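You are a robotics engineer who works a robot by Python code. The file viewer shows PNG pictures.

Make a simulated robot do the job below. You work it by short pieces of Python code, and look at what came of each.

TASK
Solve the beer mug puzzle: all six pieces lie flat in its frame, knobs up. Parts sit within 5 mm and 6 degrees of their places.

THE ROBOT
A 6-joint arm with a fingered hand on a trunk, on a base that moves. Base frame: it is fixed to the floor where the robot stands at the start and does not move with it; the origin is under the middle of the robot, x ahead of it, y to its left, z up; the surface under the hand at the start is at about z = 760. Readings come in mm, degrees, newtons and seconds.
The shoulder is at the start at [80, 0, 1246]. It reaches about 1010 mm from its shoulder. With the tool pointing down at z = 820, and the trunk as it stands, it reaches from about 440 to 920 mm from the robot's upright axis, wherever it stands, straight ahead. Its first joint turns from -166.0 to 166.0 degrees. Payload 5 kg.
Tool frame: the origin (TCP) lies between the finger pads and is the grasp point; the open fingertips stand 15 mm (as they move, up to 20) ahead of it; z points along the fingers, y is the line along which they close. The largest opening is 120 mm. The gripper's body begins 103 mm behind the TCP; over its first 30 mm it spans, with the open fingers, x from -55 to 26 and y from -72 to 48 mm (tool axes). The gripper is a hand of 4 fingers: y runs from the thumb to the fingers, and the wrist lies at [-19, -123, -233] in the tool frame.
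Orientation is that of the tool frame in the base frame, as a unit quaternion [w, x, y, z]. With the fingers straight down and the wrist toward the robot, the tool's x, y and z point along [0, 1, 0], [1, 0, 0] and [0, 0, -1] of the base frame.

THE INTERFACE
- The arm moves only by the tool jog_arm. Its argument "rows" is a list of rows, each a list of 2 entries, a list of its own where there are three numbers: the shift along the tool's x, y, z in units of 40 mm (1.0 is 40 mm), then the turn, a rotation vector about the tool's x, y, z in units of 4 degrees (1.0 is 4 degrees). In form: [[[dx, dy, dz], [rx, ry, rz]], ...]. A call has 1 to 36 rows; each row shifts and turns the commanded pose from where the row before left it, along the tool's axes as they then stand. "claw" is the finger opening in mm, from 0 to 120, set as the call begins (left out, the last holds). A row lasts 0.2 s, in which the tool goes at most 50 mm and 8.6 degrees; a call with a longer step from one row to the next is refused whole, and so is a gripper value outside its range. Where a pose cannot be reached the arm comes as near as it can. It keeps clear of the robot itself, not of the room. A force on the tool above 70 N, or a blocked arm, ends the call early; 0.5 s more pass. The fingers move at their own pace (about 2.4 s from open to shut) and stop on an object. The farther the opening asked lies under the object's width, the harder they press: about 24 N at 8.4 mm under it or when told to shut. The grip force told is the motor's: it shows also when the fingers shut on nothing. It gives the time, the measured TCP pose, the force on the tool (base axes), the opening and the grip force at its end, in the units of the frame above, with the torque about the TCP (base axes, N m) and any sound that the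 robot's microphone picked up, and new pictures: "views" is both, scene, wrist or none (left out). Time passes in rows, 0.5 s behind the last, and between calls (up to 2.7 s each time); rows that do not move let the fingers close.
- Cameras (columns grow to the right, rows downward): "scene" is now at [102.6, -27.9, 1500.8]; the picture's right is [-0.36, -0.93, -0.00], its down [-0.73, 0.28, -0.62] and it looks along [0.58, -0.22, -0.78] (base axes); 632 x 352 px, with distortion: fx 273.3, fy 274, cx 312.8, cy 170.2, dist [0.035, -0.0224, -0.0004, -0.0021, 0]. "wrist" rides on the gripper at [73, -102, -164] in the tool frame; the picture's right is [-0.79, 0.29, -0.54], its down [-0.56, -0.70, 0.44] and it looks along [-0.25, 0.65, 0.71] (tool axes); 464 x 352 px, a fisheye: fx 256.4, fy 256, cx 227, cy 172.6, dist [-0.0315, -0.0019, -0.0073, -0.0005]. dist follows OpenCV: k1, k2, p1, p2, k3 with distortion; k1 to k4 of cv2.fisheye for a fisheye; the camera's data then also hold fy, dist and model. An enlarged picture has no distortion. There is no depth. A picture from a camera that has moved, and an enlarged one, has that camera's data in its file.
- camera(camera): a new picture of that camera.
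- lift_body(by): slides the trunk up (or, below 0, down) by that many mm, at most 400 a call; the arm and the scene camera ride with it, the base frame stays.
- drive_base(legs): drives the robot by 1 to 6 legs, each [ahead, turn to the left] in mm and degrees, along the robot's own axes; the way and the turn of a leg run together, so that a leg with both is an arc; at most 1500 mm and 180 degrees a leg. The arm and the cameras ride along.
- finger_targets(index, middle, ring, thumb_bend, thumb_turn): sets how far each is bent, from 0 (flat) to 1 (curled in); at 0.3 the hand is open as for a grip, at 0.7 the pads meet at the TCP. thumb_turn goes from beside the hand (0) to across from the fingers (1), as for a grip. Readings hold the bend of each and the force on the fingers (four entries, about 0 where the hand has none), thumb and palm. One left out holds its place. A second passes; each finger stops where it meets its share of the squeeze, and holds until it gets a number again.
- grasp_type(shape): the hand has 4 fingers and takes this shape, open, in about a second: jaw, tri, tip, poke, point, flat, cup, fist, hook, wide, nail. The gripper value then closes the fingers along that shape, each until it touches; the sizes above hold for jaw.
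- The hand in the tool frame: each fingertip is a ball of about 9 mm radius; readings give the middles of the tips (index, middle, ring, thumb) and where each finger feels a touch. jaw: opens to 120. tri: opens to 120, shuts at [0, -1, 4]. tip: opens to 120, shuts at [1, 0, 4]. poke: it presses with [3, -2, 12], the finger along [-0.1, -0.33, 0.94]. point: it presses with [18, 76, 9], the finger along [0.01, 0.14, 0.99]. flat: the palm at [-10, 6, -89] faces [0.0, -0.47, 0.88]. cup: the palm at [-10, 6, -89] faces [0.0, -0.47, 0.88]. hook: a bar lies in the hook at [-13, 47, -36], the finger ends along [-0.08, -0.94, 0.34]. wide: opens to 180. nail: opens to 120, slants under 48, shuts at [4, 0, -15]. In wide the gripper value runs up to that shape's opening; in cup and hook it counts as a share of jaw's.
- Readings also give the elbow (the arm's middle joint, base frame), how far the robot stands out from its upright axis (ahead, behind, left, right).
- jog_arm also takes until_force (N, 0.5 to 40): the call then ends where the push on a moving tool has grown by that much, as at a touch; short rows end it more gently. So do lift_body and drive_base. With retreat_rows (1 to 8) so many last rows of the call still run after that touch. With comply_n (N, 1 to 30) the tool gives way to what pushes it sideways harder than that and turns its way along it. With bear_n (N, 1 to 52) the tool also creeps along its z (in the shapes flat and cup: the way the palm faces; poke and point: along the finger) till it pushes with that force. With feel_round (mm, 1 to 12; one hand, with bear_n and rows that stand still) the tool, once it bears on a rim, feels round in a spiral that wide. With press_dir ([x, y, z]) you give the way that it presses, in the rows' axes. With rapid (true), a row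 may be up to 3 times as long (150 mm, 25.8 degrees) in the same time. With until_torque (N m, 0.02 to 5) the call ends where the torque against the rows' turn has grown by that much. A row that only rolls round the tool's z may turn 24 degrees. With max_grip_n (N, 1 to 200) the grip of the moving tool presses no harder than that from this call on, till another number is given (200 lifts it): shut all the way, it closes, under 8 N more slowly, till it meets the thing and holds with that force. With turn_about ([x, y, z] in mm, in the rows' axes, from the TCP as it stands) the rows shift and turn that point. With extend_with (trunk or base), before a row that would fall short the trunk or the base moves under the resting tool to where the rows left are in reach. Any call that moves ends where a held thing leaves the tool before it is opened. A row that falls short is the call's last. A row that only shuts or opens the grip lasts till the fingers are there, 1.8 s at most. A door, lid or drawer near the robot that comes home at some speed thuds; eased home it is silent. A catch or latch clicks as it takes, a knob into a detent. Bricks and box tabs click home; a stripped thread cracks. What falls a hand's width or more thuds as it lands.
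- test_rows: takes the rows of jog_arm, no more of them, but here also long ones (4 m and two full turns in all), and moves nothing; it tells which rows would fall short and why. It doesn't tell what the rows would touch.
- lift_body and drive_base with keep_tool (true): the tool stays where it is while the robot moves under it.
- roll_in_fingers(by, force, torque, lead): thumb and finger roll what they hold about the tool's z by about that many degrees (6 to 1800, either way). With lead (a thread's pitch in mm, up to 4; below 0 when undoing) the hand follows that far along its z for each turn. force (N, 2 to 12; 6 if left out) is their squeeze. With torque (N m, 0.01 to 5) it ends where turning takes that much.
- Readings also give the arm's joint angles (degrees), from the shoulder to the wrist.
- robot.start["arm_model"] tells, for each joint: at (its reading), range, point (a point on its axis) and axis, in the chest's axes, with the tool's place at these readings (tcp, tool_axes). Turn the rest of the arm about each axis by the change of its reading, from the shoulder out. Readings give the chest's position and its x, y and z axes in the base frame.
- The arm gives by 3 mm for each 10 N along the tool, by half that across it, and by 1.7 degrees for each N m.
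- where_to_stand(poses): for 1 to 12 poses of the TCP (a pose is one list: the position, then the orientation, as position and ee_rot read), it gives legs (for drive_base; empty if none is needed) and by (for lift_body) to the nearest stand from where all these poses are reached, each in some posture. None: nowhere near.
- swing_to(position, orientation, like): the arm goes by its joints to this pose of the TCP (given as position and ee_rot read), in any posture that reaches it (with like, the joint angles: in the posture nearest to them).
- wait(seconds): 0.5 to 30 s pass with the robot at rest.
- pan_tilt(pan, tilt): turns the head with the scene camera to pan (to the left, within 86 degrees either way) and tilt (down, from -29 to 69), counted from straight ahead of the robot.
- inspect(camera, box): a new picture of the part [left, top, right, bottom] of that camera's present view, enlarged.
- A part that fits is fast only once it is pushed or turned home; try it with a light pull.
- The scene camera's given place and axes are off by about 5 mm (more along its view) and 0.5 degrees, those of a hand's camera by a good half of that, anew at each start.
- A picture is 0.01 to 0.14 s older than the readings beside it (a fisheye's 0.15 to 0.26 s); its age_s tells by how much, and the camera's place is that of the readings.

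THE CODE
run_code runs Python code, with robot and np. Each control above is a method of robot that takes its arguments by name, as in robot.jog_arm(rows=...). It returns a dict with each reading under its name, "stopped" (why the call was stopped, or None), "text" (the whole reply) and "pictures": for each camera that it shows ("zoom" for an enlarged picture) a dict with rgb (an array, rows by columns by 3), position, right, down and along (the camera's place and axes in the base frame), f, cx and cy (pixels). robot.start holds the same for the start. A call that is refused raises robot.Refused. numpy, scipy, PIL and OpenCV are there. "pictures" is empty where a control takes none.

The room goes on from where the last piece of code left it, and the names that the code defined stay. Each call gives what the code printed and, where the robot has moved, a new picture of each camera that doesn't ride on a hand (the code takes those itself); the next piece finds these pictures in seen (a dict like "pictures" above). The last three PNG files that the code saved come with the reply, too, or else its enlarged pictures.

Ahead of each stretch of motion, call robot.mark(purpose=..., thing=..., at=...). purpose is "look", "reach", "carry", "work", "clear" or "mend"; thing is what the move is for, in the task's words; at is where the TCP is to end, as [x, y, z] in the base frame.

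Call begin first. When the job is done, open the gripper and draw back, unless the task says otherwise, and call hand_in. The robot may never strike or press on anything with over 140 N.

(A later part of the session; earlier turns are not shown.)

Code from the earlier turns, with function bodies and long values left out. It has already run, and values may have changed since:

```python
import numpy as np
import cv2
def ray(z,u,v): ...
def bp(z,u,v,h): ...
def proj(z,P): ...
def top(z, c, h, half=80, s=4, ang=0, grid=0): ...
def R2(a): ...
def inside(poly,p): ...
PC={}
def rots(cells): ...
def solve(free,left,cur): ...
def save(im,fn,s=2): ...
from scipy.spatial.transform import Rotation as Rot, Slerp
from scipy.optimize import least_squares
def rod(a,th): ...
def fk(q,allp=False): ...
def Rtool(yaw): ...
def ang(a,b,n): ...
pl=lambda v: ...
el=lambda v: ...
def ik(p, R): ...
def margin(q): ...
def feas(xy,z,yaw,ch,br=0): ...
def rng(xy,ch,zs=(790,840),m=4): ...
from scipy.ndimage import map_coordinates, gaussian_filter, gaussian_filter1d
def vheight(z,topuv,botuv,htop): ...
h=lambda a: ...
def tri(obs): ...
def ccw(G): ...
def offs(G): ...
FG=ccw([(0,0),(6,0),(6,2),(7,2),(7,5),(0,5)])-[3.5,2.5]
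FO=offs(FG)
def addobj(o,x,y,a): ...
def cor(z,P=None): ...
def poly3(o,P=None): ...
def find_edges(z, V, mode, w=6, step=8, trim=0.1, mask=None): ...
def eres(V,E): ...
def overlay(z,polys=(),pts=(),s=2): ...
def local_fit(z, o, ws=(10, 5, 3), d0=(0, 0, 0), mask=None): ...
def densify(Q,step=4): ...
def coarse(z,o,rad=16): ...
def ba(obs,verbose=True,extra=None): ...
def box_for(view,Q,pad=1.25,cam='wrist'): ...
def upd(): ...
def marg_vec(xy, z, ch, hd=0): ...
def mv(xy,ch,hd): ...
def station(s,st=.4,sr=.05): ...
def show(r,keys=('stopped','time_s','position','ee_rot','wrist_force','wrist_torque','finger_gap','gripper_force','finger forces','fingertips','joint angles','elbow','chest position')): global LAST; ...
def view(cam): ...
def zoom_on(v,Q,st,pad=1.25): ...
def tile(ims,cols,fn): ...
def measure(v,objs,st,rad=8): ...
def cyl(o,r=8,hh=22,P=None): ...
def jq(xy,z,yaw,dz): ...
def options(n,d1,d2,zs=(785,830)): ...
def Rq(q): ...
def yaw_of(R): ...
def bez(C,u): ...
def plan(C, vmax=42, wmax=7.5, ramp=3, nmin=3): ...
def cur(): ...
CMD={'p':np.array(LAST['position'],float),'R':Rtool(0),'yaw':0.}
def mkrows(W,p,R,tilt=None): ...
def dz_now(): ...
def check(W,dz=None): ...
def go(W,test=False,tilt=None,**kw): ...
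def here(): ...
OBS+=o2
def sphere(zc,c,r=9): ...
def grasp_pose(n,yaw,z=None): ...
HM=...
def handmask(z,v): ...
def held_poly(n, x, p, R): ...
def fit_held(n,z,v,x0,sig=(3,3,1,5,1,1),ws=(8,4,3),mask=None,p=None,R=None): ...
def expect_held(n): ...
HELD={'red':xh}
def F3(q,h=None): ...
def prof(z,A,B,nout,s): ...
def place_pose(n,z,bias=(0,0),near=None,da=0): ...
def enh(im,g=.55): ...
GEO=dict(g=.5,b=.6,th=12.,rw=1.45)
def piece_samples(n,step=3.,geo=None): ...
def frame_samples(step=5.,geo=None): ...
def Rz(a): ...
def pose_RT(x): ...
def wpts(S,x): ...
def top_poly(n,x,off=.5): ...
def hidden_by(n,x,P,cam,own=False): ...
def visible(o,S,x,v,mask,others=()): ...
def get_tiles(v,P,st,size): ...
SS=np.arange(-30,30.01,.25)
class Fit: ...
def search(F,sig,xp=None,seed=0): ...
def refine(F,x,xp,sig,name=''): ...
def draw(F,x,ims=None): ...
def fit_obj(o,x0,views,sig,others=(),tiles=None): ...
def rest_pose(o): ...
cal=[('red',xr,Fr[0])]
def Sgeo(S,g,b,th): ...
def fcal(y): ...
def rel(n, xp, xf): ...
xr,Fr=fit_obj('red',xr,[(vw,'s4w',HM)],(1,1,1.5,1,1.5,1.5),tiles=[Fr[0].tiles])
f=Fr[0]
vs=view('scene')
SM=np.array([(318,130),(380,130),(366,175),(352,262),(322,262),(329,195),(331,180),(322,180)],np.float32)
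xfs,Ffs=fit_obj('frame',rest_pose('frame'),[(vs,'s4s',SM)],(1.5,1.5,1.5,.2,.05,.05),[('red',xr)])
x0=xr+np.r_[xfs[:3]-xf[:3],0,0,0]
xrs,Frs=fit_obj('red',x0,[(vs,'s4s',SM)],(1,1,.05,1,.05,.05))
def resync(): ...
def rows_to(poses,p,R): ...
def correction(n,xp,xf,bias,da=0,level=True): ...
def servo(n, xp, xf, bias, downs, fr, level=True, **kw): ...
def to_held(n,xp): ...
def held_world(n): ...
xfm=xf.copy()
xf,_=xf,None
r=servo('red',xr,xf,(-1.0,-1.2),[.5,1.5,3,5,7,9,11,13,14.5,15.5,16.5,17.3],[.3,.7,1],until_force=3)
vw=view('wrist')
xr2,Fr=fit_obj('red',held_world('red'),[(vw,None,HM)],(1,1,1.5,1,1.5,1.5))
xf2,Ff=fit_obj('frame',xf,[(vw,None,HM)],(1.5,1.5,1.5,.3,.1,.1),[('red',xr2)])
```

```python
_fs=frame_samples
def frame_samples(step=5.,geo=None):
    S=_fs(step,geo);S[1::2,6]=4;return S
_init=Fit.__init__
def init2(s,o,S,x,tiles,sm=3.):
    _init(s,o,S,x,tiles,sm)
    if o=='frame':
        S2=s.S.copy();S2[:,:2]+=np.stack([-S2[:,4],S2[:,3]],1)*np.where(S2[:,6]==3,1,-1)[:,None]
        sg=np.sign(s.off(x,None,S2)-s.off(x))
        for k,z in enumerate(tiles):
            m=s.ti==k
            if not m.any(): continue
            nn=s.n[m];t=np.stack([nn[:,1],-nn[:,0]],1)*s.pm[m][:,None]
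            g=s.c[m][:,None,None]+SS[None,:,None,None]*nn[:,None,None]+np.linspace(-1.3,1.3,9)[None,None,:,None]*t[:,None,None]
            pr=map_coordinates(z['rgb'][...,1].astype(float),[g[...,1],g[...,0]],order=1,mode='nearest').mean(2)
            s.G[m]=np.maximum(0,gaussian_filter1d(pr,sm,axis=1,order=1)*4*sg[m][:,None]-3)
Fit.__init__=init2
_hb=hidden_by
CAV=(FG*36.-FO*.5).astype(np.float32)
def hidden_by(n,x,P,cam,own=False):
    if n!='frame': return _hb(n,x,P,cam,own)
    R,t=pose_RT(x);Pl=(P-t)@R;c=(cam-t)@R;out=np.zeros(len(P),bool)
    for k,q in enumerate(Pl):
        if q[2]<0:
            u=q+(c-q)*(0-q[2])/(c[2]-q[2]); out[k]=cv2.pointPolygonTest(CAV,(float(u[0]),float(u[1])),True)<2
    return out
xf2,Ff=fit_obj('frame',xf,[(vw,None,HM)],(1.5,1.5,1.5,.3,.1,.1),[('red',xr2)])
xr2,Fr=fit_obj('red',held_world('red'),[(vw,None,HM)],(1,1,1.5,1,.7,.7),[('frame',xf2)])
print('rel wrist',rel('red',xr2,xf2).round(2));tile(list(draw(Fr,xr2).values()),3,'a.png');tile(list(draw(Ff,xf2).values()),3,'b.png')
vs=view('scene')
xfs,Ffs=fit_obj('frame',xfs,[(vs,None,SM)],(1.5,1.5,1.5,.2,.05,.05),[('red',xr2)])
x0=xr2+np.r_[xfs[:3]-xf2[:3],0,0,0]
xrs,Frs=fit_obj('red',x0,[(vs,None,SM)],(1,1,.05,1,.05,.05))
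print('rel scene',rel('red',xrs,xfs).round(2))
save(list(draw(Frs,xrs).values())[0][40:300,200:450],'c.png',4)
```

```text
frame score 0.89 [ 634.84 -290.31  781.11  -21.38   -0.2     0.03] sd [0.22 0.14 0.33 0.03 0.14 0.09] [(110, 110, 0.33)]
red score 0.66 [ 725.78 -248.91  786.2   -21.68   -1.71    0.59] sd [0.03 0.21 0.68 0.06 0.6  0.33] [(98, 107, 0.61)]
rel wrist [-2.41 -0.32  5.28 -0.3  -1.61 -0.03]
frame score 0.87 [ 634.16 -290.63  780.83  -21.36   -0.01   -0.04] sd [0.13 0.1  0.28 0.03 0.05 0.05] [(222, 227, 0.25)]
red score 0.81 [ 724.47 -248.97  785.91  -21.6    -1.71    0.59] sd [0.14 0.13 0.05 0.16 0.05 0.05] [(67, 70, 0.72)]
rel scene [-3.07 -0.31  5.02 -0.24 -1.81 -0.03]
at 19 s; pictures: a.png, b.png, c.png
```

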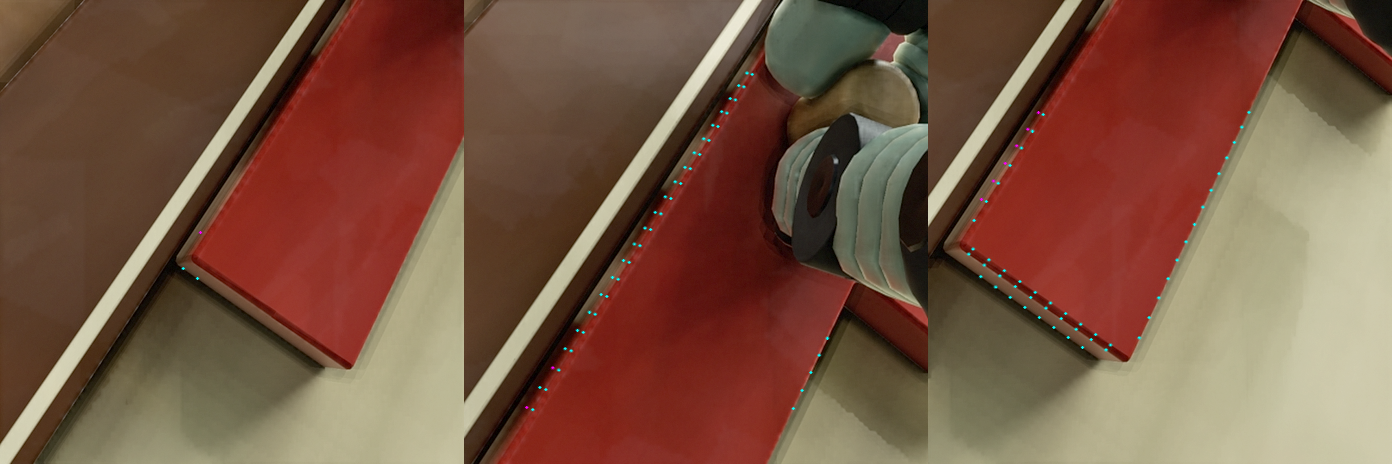

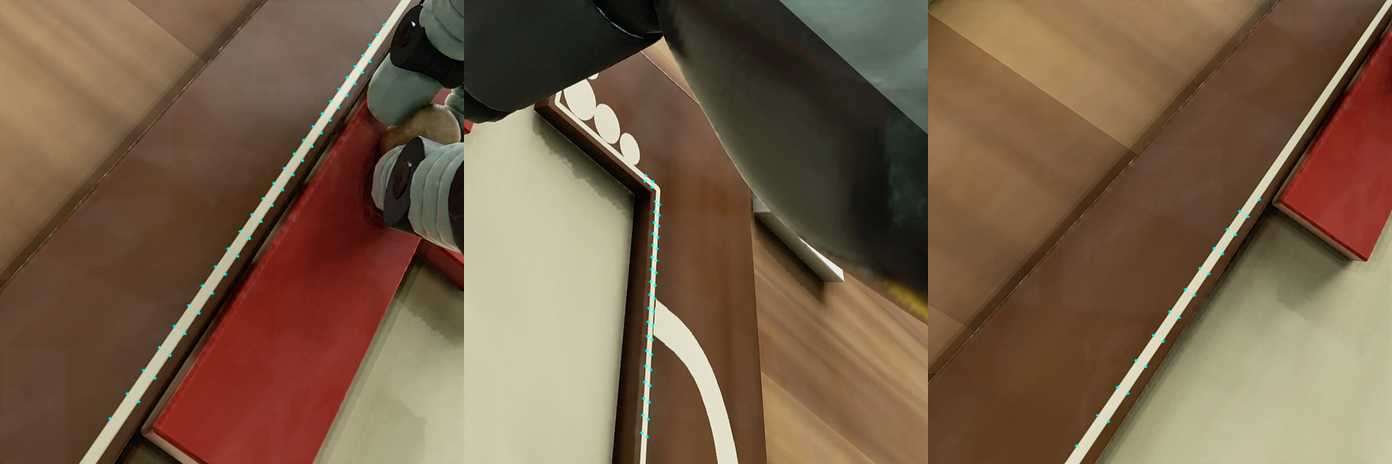

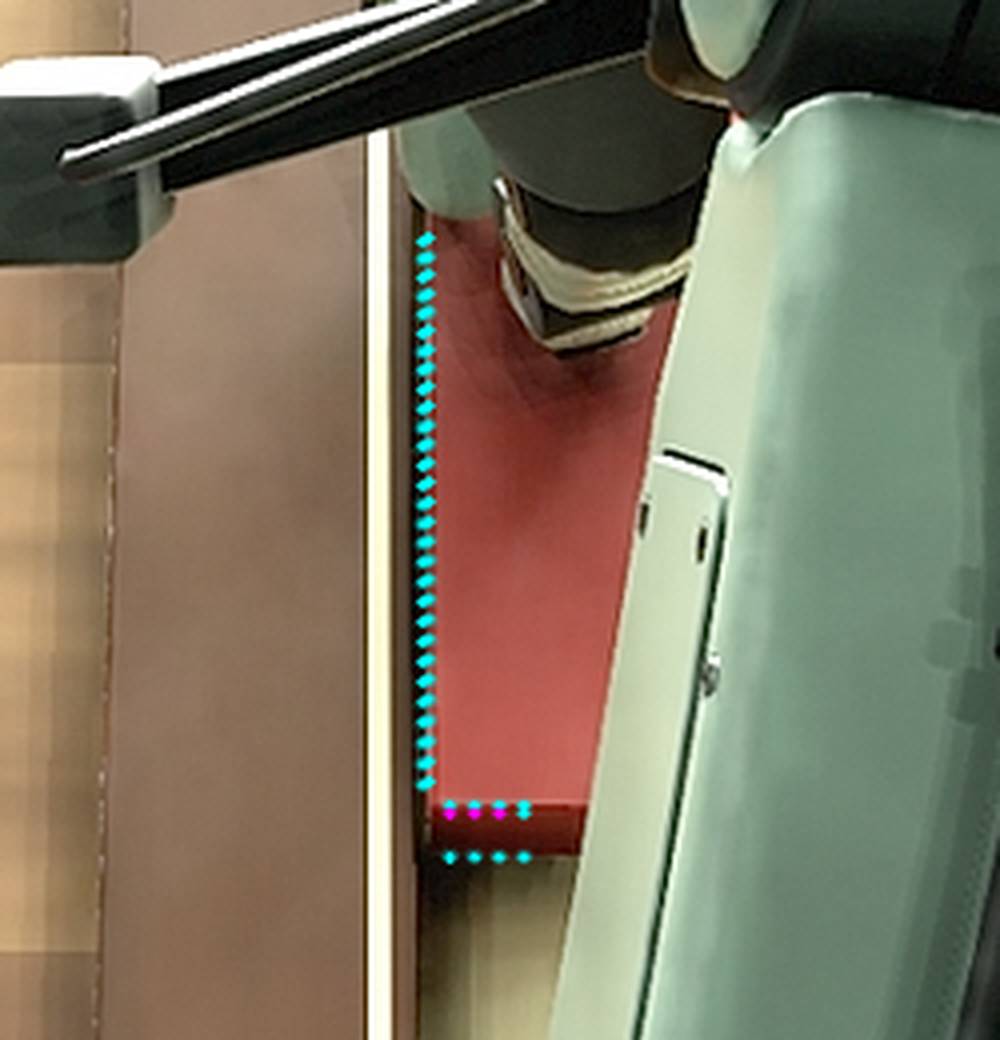

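```python
for q,pp in [([-8.3,45.8,65.5,-5.2,-74.7,8.0],[992.5,114.5,844.8]),([-8.3,43.5,60.4,-5.4,-67.3,8.7],[990.4,114.5,787.5]),([33.4,17.4,110.7,12.7,-93.2,-17.0],[726.5,-254.0,813.3]),([33.4,14.6,111.1,12.6,-88.5,-16.4],[726.6,-250.7,800.5])]:
    print((fk(np.array(q))[0]+[148.2,.7,1246.3]).round(1),pp)
HM2=np.array([(396,428),(410,387),(423,358),(453,334),(468,299),(509,266),(564,226),(600,205),(928,205),(928,704),(795,704),(792,624),(737,604),(696,553),(673,490),(603,518),(527,551),(500,553),(470,540),(455,527),(420,518),(398,497),(400,470),(400,447)],np.float32)/2
za=robot.inspect(camera='wrist',box=[205,240,265,300])['pictures']['zoom'];za['cam']='wrist'
zb=robot.inspect(camera='wrist',box=[270,255,340,325])['pictures']['zoom'];zb['cam']='wrist'
xr3,Fr3=fit_obj('red',xr2,[(vw,None,HM2)],(1,1,2,1,1.5,1.5),[('frame',xf2)],tiles=[Fr[0].tiles+[za]])
print(rel('red',xr3,xf2).round(2))
im=draw(Fr3,xr3)[id(za)]
ims=[cv2.resize(im,None,fx=1.5,fy=1.5)]
zb2=dict(zb);zb2['rgb']=enh(zb['rgb'])
Q=FG*36-FO*.5
ims.append(overlay(zb2,[proj(cor(zb),wpts(np.c_[Q,np.full(len(Q),h_)],xf2)) for h_ in(-.5,-9.5)],[],1.5))
save(np.hstack(ims),'a.png',1)
```

```text
[993.7 113.9 844.6] [992.5, 114.5, 844.8]
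[991.8 113.8 788.8] [990.4, 114.5, 787.5]
[ 727.2 -253.2  815.3] [726.5, -254.0, 813.3]
[ 726.4 -251.5  800.6] [726.6, -250.7, 800.5]
red score 0.64 [ 725.75 -249.49  784.39  -21.87   -2.89    1.59] sd [0.03 0.14 0.48 0.05 0.44 0.27] [(106, 124, 0.63)]
[-2.22 -0.86  3.47 -0.48 -3.07  0.46]
at 19 s; pictures: a.png
```

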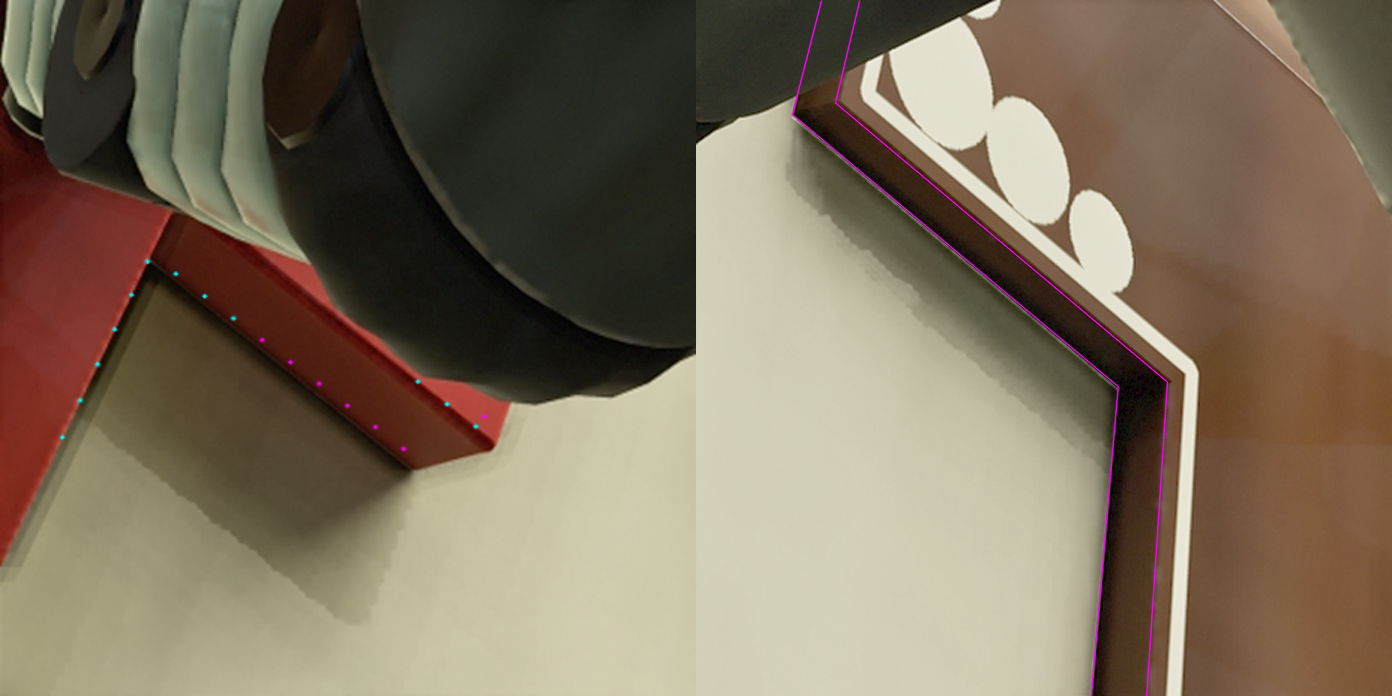

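```python
def edge_report(f,x):
    e=f.off(x)-f.m
    print({(int(ed),int(k)):(round(float(np.nanmean(e[m]/f.pm[m])),2),int(m.sum()),int(((f.S[:,7]==ed)&(f.S[:,6]==k)).sum())) for ed in np.unique(f.S[:,7]) for k in range(5) for m in[(f.S[:,7]==ed)&(f.S[:,6]==k)&(f.w>0)] if m.sum()>1})
T=Fr3[0].tiles
for zz in(2.5,3.5,4.5):
    x0=xr2.copy();x0[2]=xf2[2]+zz;x0[4:]=xf2[4:]
    xr3,Fr3=fit_obj('red',x0,[(vw,None,HM2)],(1,1,.05,1,.05,.05),[('frame',xf2)],tiles=[T]);print(rel('red',xr3,xf2).round(2));edge_report(Fr3[0],xr3)
    if zz==2.5: keep=(xr3,Fr3)
xr3,Fr3=keep
ims=[]
for z in T[1:]:
    z2=dict(z);z2['rgb']=enh(z['rgb']);L=[]
    for o,h_ in[(1.3,0),(.55,-.75),(.55,-11.25)]:
        Q=PC['red']['G']*36+PC['red']['O']*o;L.append(proj(cor(z),wpts(np.c_[Q,np.full(len(Q),h_)],xr3)))
    ims.append(overlay(z2,L,[],1.5))
tile(ims,2,'a.png')
```

```text
red score 0.62 [ 725.76 -250.    783.73  -21.45   -0.33    0.03] sd [0.02 0.06 0.14 0.04 0.13 0.05] [(132, 137, 0.47)]
[-2.03 -1.33  2.81 -0.07 -0.12 -0.04]
{(0, 0): (0.03, 10, 10), (0, 1): (-0.04, 10, 10), (0, 2): (-0.04, 10, 10), (1, 1): (0.03, 22, 22), (2, 0): (0.09, 6, 6), (2, 1): (0.03, 8, 8), (2, 2): (-0.01, 9, 9), (5, 0): (-0.04, 30, 30), (5, 1): (0.04, 26, 31)}
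red score 0.61 [ 725.67 -249.95  784.27  -21.6    -0.16   -0.  ] sd [0.02 0.04 0.12 0.04 0.07 0.06] [(128, 133, 0.54)]
[-2.13 -1.32  3.35 -0.22  0.05 -0.02]
{(0, 0): (0.05, 10, 10), (0, 1): (-0.02, 10, 10), (0, 2): (-0.0, 10, 10), (1, 1): (0.08, 22, 22), (2, 0): (0.08, 3, 3), (2, 1): (-0.01, 8, 8), (2, 2): (-0.04, 9, 9), (5, 0): (0.06, 30, 30), (5, 1): (0.01, 25, 30)}
red score 0.59 [ 725.81 -248.93  785.59  -21.47   -0.16    0.2 ] sd [0.02 0.04 0.05 0.04 0.06 0.11] [(123, 130, 0.66)]
[-2.37 -0.32  4.68 -0.09 -0.02  0.17]
{(0, 0): (0.03, 10, 10), (0, 1): (-0.02, 10, 10), (0, 2): (0.05, 10, 10), (1, 1): (-0.06, 21, 21), (2, 1): (-0.07, 6, 6), (2, 2): (-0.06, 9, 9), (5, 0): (-0.14, 26, 30), (5, 1): (0.03, 29, 30)}
at 19 s; pictures: a.png
```

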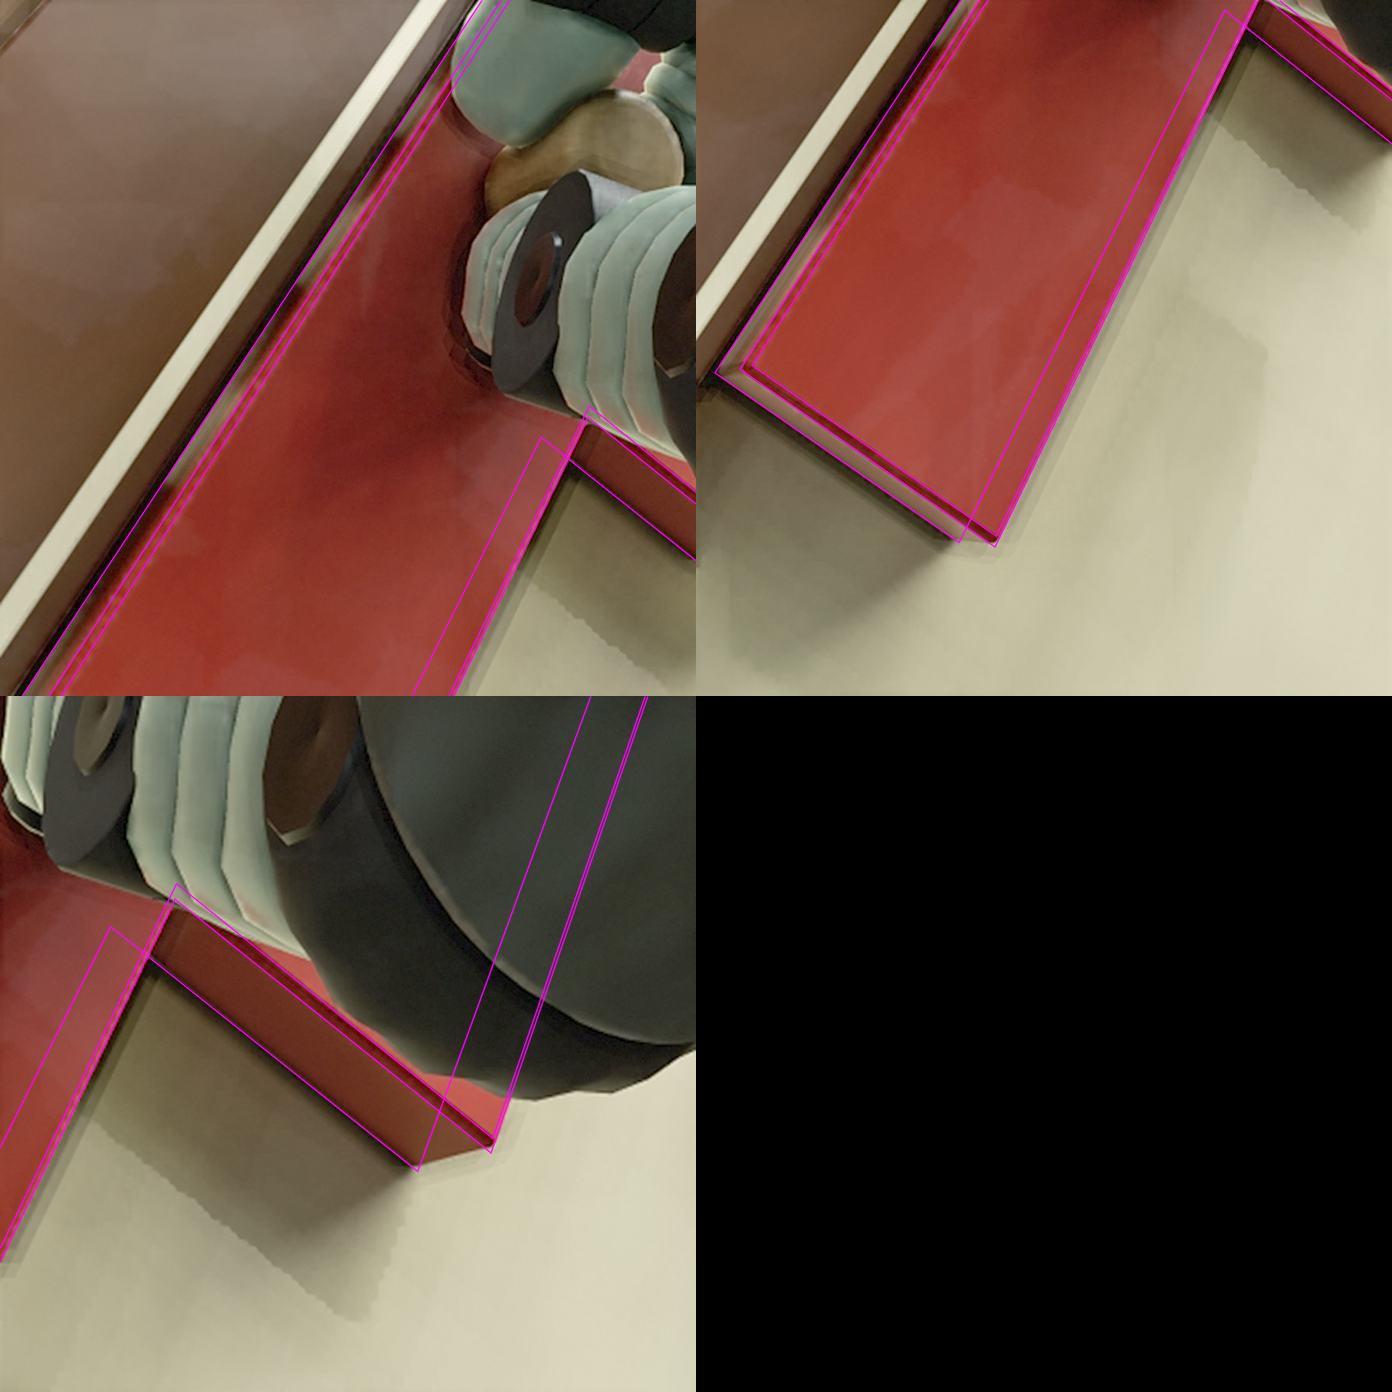

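```python
def search(F,sig,xp=None,seed=0):
    rs=np.random.RandomState(seed);sig=np.array(sig,float);x0=F[0].x0;xp=x0 if xp is None else xp
    J=np.vstack([f.J for f in F]);G=np.vstack([f.G for f in F]);G=G/(G+14);ar=np.arange(len(G))[None]
    wt=[]
    for f in F:
        key=f.S[:,7]*10+f.S[:,6];wt+=[1/np.sqrt(max(8,(key==k).sum())) for k in key]
    wt=np.array(wt);wt/=wt.sum()
    def score(D,Gs):
        k=np.clip(np.round((D@J.T-SS[0])*4).astype(int),0,len(SS)-1)
        return Gs[ar,k]@wt-.002*(((D+x0-xp)/sig)**2).sum(1)
    D=rs.randn(30000,6)*sig+xp-x0;Ci=J.T@J/len(J)
    for bl in(6,4,3,2,1,.5,.3):
        Gs=gaussian_filter1d(G,bl*2,axis=1);sc=score(D,Gs);top_=D[np.argsort(-sc)[:300]]
        L=np.linalg.cholesky(np.linalg.inv(Ci*6/(bl*.8)**2+np.diag(4/sig**2)));s0_=score(top_,Gs)
        for it in range(20):
            Dn=top_+rs.randn(len(top_),6)@L.T;s1=score(Dn,Gs);b=s1>s0_;top_[b]=Dn[b];s0_[b]=s1[b]
        D=np.vstack([top_,np.repeat(top_,20,0)+2*rs.randn(6000,6)@L.T])
    sc=score(D,G);return x0+D[sc.argmax()],sc.max()
def lines_img(n,x,T,s=1.5):
    ims=[]
    for z in T:
        z2=dict(z);z2['rgb']=enh(z['rgb'],.65);L=[]
        for o,h_ in[(1.3,0),(.55,-.75),(.55,-11.25)]:
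            Q=PC[n]['G']*36+PC[n]['O']*o;L.append(proj(cor(z),wpts(np.c_[Q,np.full(len(Q),h_)],x)))
        ims.append(overlay(z2,L,[],s))
    return ims
SEAT=2.7
def seated_guess(n,x,xf):
    x=x.copy();Rf,tf=pose_RT(xf);d=Rf.T@(x[:3]-tf);d[2]=SEAT;x[:3]=tf+Rf@d;x[4:]=xf[4:];return x
to_held('red',xr3)
robot.mark(purpose='carry',thing='red puzzle piece',at=[729,-250,800])
r=servo('red',xr3,xf2,(.5,.5),[0,0,0],[.3,.75,1],level=False)
vw=view('wrist')
xf2,Ff=fit_obj('frame',xf2,[(vw,None,HM)],(1.5,1.5,1.5,.3,.1,.1),[('red',xr3)])
xr3,Fr=fit_obj('red',seated_guess('red',held_world('red'),xf2),[(vw,None,HM2)],(1.5,1.5,.2,1,.15,.15),[('frame',xf2)])
print('rel',rel('red',xr3,xf2).round(2));edge_report(Fr[0],xr3);tile(lines_img('red',xr3,Fr[0].tiles,1),3,'a.png')
```

```text
correction [ 3.02  0.78 -0.  ] [0.   0.   0.07]
stopped: None | time_s: 20.4 | position: [727.9, -251.9, 799.3] | ee_rot: [0.014, 0.782, 0.623, 0.011] | wrist_force: [-1.8, 0.4, 0.1] | wrist_torque: [0.03, -0.01, 0.01] | finger_gap: 3.6 | gripper_force: 15.2 | finger forces: [10.3, 9.9, 0.1, 0.0, 14.8, 0.0] | fingertips: [[11.5, 7.2, 4.3], [-12.0, 9.6, 5.1], [-33.1, -4.5, -78.2], [0.5, -13.6, 3.1]] | joint angles: [33.1, 14.8, 0.0, 110.7, 12.4, -88.3, -16.2] | elbow: [347.9, -76.7, 860.4] | chest position: [148.1, 0.8, 1246.3]
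moved [ 1.3 -1.2 -1.2] asked [ 3.   0.8 -0. ] turned [0. 0. 0.]
frame score 0.83 [ 635.26 -291.04  781.74  -21.35   -0.26    0.04] sd [0.22 0.13 0.28 0.04 0.12 0.08] [(107, 107, 0.32)]
red score 0.54 [ 728.07 -249.45  784.89  -21.94   -0.31    0.33] sd [0.03 0.06 0.18 0.05 0.15 0.13] [(135, 139, 0.54)]
rel [-0.7   0.5   3.41 -0.58 -0.15  0.25]
{(0, 0): (0.02, 10, 10), (0, 1): (-0.04, 10, 10), (0, 2): (0.03, 10, 10), (1, 1): (-0.02, 22, 22), (2, 0): (0.03, 8, 8), (2, 1): (-0.05, 10, 10), (2, 2): (0.0, 9, 9), (5, 0): (0.16, 25, 29), (5, 1): (-0.06, 30, 30)}
at 20 s; pictures: scene, a.png
```

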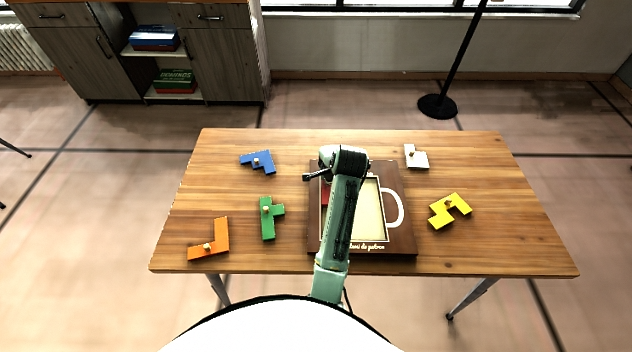

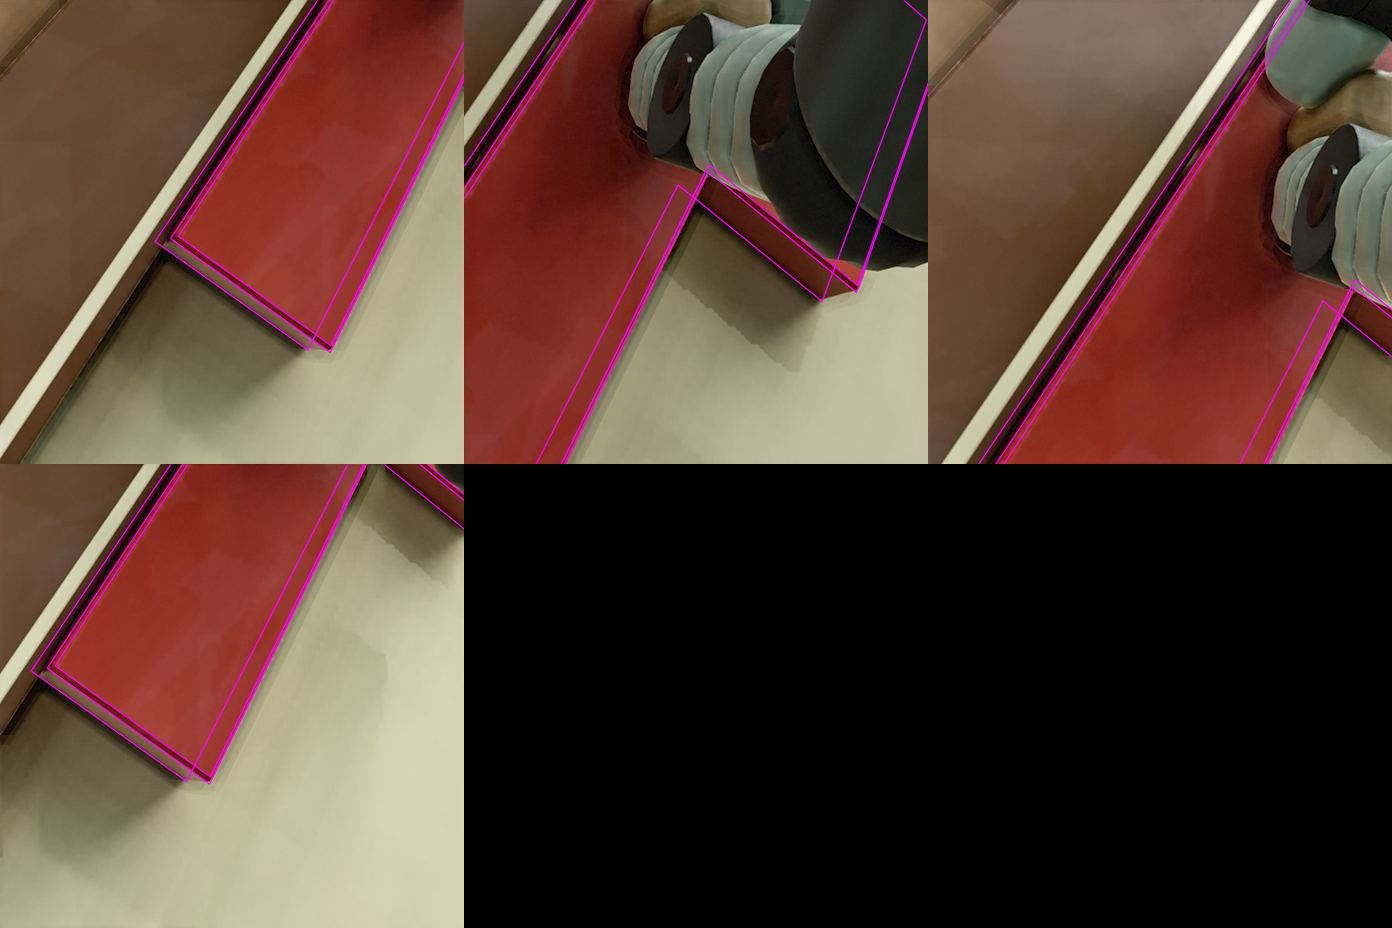

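```python
def frame_samples(step=4.,geo=None):
    geo=geo or GEO; G=FG*36.-FO*5;S=[]
    for i in range(len(G)):
        a,b=G[i],G[(i+1)%len(G)];L=np.linalg.norm(b-a);t=(b-a)/L;nn=np.array([-t[1],t[0]])
        for d in np.linspace(3.5,L-3.5,int((L-7)/step)+1):
            c=a+t*d;foam=(88<c[0]<115 and -80<c[1]<-17);handle=(c[1]<-90 and(45<c[0]<66 or -85<c[0]<-62))
            if not(foam or handle): S.append((*(c-nn*geo['rw']),0,*t,0,3,i))
            S.append((*(c+nn*geo['rw']),0,*t,0,4,i))
    return np.array(S)
xf2,Ff=fit_obj('frame',xf2,[(vw,None,HM2)],(1.5,1.5,1.5,.3,.1,.1),[('red',xr3)]);edge_report(Ff[0],xf2)
xr3,Fr=fit_obj('red',seated_guess('red',xr3,xf2),[(vw,None,HM2)],(1,1,.1,1,.05,.05),[('frame',xf2)],tiles=[Fr[0].tiles])
print('rel',rel('red',xr3,xf2).round(2));edge_report(Fr[0],xr3)
vs=view('scene')
xfs,Ffs=fit_obj('frame',xfs,[(vs,None,SM)],(1.5,1.5,1.5,.2,.05,.05),[('red',xr3)]);edge_report(Ffs[0],xfs)
x0=seated_guess('red',xr3+np.r_[xfs[:3]-xf2[:3],0,0,0],xfs)
xrs,Frs=fit_obj('red',x0,[(vs,None,SM)],(1,1,.05,1,.05,.05))
print('rel scene',rel('red',xrs,xfs).round(2))
z=Frs[0].tiles[0];save(top(cor(z),wpts(np.array([[50,70,0.]]),xfs)[0],xfs[2]+SEAT,70,7,xfs[3]),'a.png',1)
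```

```text
frame score 0.82 [ 635.33 -291.03  781.72  -21.33   -0.28    0.05] sd [0.15 0.11 0.24 0.03 0.1  0.09] [(147, 147, 0.33)]
{(0, 3): (0.05, 17, 17), (0, 4): (-0.05, 22, 22), (1, 3): (0.12, 3, 3), (1, 4): (-0.02, 17, 17), (4, 3): (0.09, 47, 47), (4, 4): (-0.11, 41, 41)}
red score 0.53 [ 728.1  -249.5   784.86  -21.91   -0.29    0.17] sd [0.03 0.04 0.12 0.05 0.05 0.11] [(131, 136, 0.55)]
rel [-0.69  0.42  3.43 -0.58 -0.05  0.11]
{(0, 0): (0.03, 10, 10), (0, 1): (-0.03, 10, 10), (0, 2): (0.01, 9, 9), (1, 1): (-0.05, 22, 22), (2, 0): (0.05, 6, 6), (2, 1): (-0.02, 9, 9), (2, 2): (-0.04, 9, 9), (5, 0): (0.14, 25, 30), (5, 1): (-0.08, 30, 30)}
frame score 0.82 [ 634.12 -290.67  781.09  -21.36   -0.01   -0.05] sd [0.13 0.1  0.27 0.03 0.05 0.04] [(268, 281, 0.18)]
{(0, 3): (-0.0, 44, 44), (0, 4): (0.0, 55, 55), (1, 3): (-0.05, 3, 3), (1, 4): (-0.0, 8, 8), (4, 3): (0.07, 56, 64), (4, 4): (-0.09, 57, 60), (5, 3): (0.04, 23, 24), (5, 4): (-0.04, 22, 23)}
red score 0.74 [ 729.91 -245.85  783.86  -21.33   -0.01   -0.05] sd [0.16 0.15 0.05 0.18 0.05 0.05] [(73, 73, 0.78)]
rel scene [ 0.89  4.64  2.7   0.03 -0.    0.  ]
at 20 s; pictures: a.png
```

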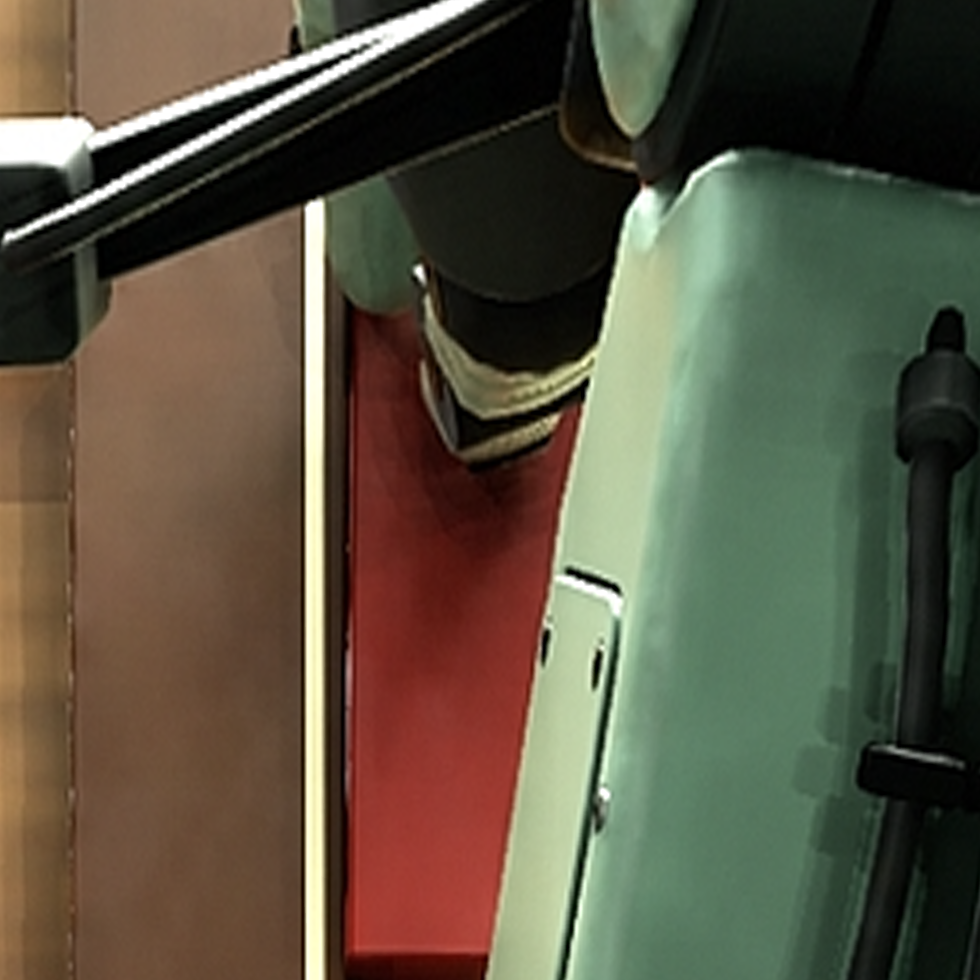

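```python
def grasp_xy(k,yaw): return np.array(k[:2])-(Rtool(yaw)@[1.2,-1.8,0])[:2]
def tilt_now(): return np.degrees(Rot.from_matrix(Rtool(CMD['yaw']).T@CMD['R']).as_rotvec())
def fade(W,t0,k0=1,k1=6):
    return [t0*(1-np.clip((k-k0+1)/(k1-k0),0,1)) for k in range(len(W))]
def release(claw=40):
    r=robot.jog_arm(rows=[[[0,0,0],[0,0,0]]],claw=claw);show(r,('stopped','time_s','finger_gap','wrist_force','position'))
resync()
options('white',0,150)
tg=np.r_[grasp_xy(PC['white']['pick'],-110),840,-110];h0_=here()
W=plan([h0_,h0_+[0,0,70,0],h0_+[0,0,90,-10],tg+[0,40,45,15],tg],vmax=40,wmax=7.5);print(W[:6].round())
go(W,test=True,tilt=fade(W,tilt_now()))
```

```text
white 0 150 turn -176 margin -3.4 yaw 2 ok (-12, 2) [ 57.  63.  21.  34. -67. -68.] [  32.   43.   38.  -23. -109.  140.]
white 0 150 turn 184 margin 4.1 yaw -110 ok (-110, -108) [ 40.  56.  35. -35. -79.  73.] [  51.   43.   37.   30. -101. -124.]
[[ 728. -252.  802.  -13.]
 [ 728. -253.  821.  -13.]
 [ 728. -266.  851.  -19.]
 [ 729. -287.  864.  -26.]
 [ 729. -311.  870.  -34.]
 [ 730. -335.  874.  -41.]]
17 rows; q min [ 33.  16.  45. -34. -98. -16.] max [ 41.  56. 113.  12. -86.  67.] max step [ 1.  5. 11.  4.  4.  8.] elbow zmin 866.0
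every row is in reach
fingertips at the last pose, as now bent (base frame): [[743.0, -587.0, 835.0], [720.0, -581.0, 835.0], [706.0, -560.0, 918.0], [739.0, -562.0, 837.0]]
at 20 s; pictures: scene
```

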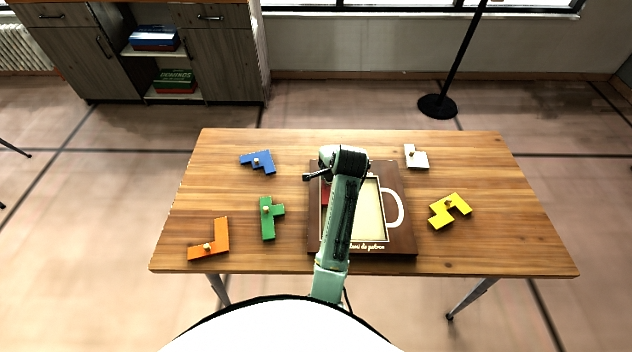

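```python
robot.mark(purpose='clear',thing='red puzzle piece',at=h0_[:3].round().tolist())
release(40)
robot.mark(purpose='reach',thing='white puzzle piece',at=tg[:3].round().tolist())
r=go(W,tilt=fade(W,tilt_now()))
vw=view('wrist');save(vw['rgb'],'c.png');vs=view('scene')
HO=np.array([(410,385),(425,335),(466,297),(507,264),(562,224),(600,203),(928,203),(928,704),(795,704),(792,624),(737,624),(705,600),(696,553),(673,490),(603,530),(527,585),(480,585),(440,575),(400,560),(380,530),(390,490),(460,488),(485,435),(415,410)],np.float32)/2
xw,Fw=fit_obj('white',rest_pose('white'),[(vw,None,HO)],(2.5,2.5,1.5,.3,.15,.15));print(rest_pose('white').round(2));edge_report(Fw[0],xw)
tile(lines_img('white',xw,Fw[0].tiles,1),3,'a.png')
```

```text
stopped: None | time_s: 22.1 | finger_gap: 47.9 | wrist_force: [-0.3, 0.0, 2.4] | position: [728.0, -252.0, 799.6]
stopped: None | time_s: 25.9 | position: [736.4, -576.1, 840.5] | ee_rot: [-0.001, 0.985, -0.172, 0.0] | wrist_force: [-0.7, 0.4, 0.5] | wrist_torque: [-0.02, 0.0, 0.0] | finger_gap: 39.4 | gripper_force: 0.0 | finger forces: [0.0, 0.0, 0.0, 0.0, 0.0, 0.0] | fingertips: [[12.0, 29.5, 4.7], [-10.1, 29.1, 4.7], [-32.6, -8.7, -65.8], [0.6, -31.1, 4.1]] | joint angles: [40.5, 55.9, 0.0, 44.7, -34.3, -86.6, 67.0] | elbow: [501.0, -232.2, 1049.1] | chest position: [148.3, 0.6, 1246.3]
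measured - commanded [2.3 0.6 0.5] [ 0.11 -0.02  0.19]
white score 0.59 [ 741.64 -575.59  772.59  -25.12   -0.26   -0.09] sd [0.08 0.09 0.3  0.06 0.17 0.12] [(120, 141, 0.63)]
[ 735.87 -575.46  772.73  -24.97    0.      0.  ]
{(1, 1): (-0.01, 18, 18), (2, 0): (0.06, 10, 10), (2, 2): (-0.09, 8, 8), (3, 1): (0.03, 10, 10), (4, 0): (0.07, 10, 10), (4, 1): (-0.26, 5, 10), (5, 0): (-0.26, 15, 21), (5, 1): (0.11, 21, 21), (5, 2): (0.01, 23, 23)}
at 26 s; pictures: scene, c.png, a.png
```

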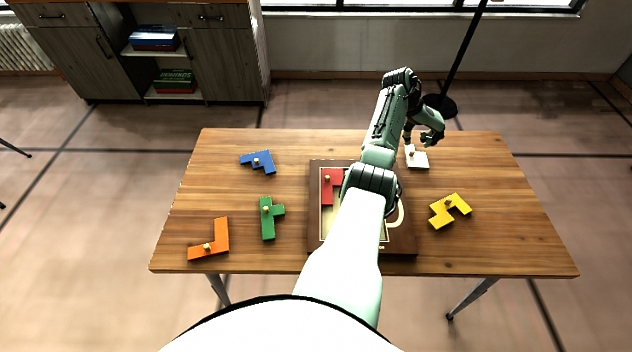

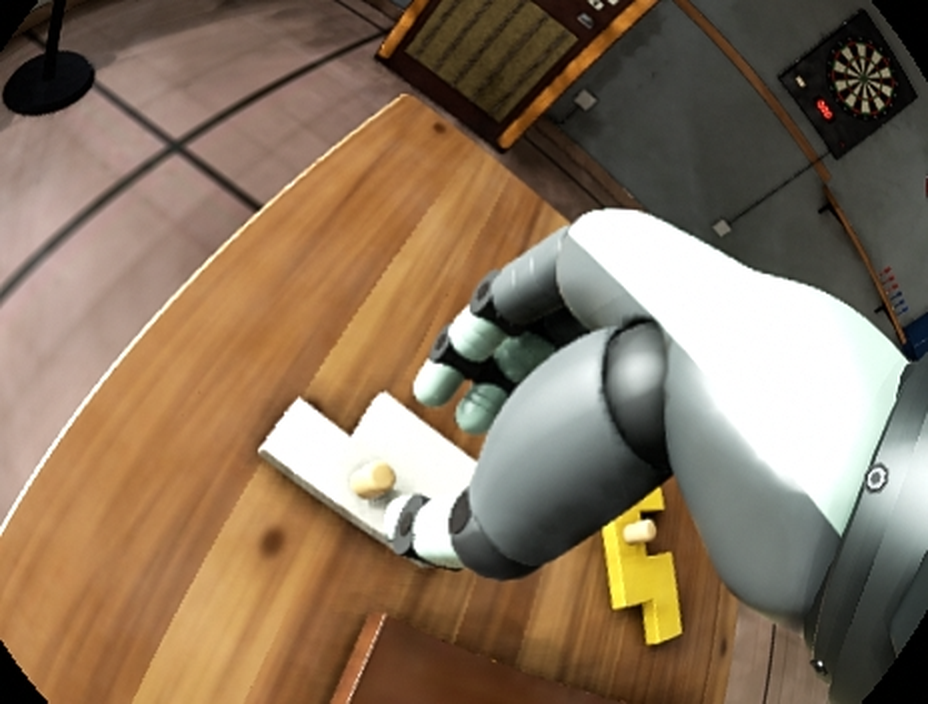

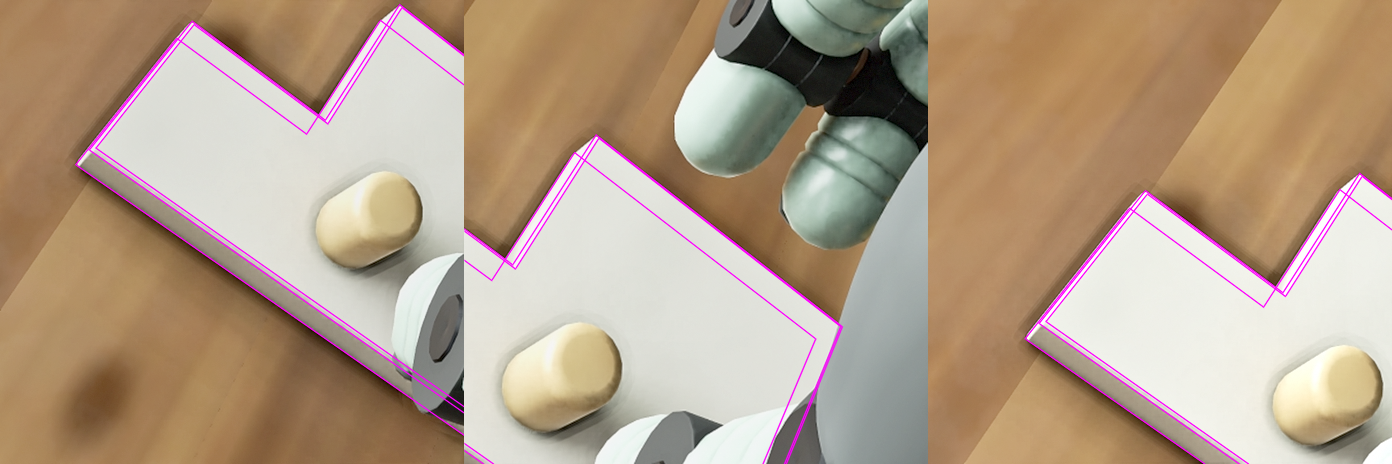

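```python
EH=np.array([.9,-1.5,0])
def pred(o,yaw):
    x=rest_pose(o);x[:3]+=(Rtool(yaw)-Rtool(0))@EH
    if o=='frame': x[:3]+=[.6,.4,-1.6]
    return x
def grasp(n,xk,yaw=None):
    resync();yaw=CMD['yaw'] if yaw is None else yaw
    g=np.r_[grasp_xy(xk,yaw),xk[2]+16.5,yaw];print('grasp at',g.round(1))
    robot.mark(purpose='reach',thing=n+' puzzle piece',at=g[:3].round().tolist())
    W=plan([here(),np.r_[g[:2],g[2]+28,g[3]],g],vmax=12,ramp=2);check(W)
    r=go(W,until_force=5)
    if r['stopped']: return False
    r=robot.jog_arm(rows=[[[0,0,0],[0,0,0]]]*3,claw=0,max_grip_n=15);show(r);resync()
    p,R=cur();HELD[n]=np.r_[1.5,-1.6,16.5,(xk[3]-yaw_of(R)+180)%360-180,0,0];return True
ok=grasp('white',xw)
vw=view('wrist');save(vw['rgb'],'c.png')
xw2,Fw=fit_obj('white',held_world('white'),[(vw,None,HM)],(1.5,1.5,1,2,.7,.7));edge_report(Fw[0],xw2);to_held('white',xw2);print(HELD['white'].round(2))
tile(lines_img('white',xw2,Fw[0].tiles,1.5),2,'a.png')
```

```text
grasp at [ 739.9 -576.9  789.1 -109.8]
7 rows; q min [ 40.  56.  33. -35. -86.  68.] max [ 40.  57.  44. -34. -78.  73.] max step [0. 0. 2. 0. 2. 1.] elbow zmin 1051.0
stopped: None | time_s: 28.5 | position: [738.1, -576.0, 789.4] | ee_rot: [0.0, 0.985, -0.175, -0.001] | wrist_force: [-0.4, 0.3, -0.8] | wrist_torque: [0.01, -0.03, 0.0] | finger_gap: 39.4 | gripper_force: 0.1 | finger forces: [0.0, 0.1, 0.0, 0.0, 0.0, 0.0] | fingertips: [[12.0, 29.5, 4.7], [-10.1, 29.1, 4.7], [-32.6, -8.7, -65.8], [0.6, -31.1, 4.1]] | joint angles: [40.4, 56.7, 0.0, 34.3, -35.2, -78.9, 73.0] | elbow: [503.3, -234.7, 1054.7] | chest position: [148.3, 0.6, 1246.3]
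measured - commanded [-1.8  0.9  0.3] [ 0.02  0.11 -0.34]
stopped: None | time_s: 30.6 | position: [738.1, -576.1, 789.0] | ee_rot: [0.0, 0.985, -0.175, -0.001] | wrist_force: [0.0, -0.4, 0.1] | wrist_torque: [0.03, 0.02, 0.05] | finger_gap: 3.0 | gripper_force: 10.5 | finger forces: [6.0, 8.0, 0.1, 0.1, 10.9, 0.1] | fingertips: [[11.4, 9.7, 4.4], [-12.0, 12.3, 5.0], [-33.5, -7.5, -71.0], [0.1, -12.6, 3.5]] | joint angles: [40.4, 56.8, 0.0, 34.2, -35.2, -78.8, 73.0] | elbow: [503.3, -234.7, 1054.7] | chest position: [148.3, 0.6, 1246.3]
white score 0.60 [ 741.11 -575.97  773.92  -26.5    -0.29   -0.24] sd [0.08 0.14 0.36 0.15 0.24 0.29] [(52, 73, 0.54)]
{(3, 1): (-0.0, 9, 9), (4, 0): (0.0, 10, 10), (5, 0): (-0.17, 7, 14), (5, 1): (0.09, 10, 14), (5, 2): (-0.0, 16, 16)}
[ 2.81 -1.16 15.08 83.65 -0.17  0.43]
at 31 s; pictures: scene, c.png, a.png
```

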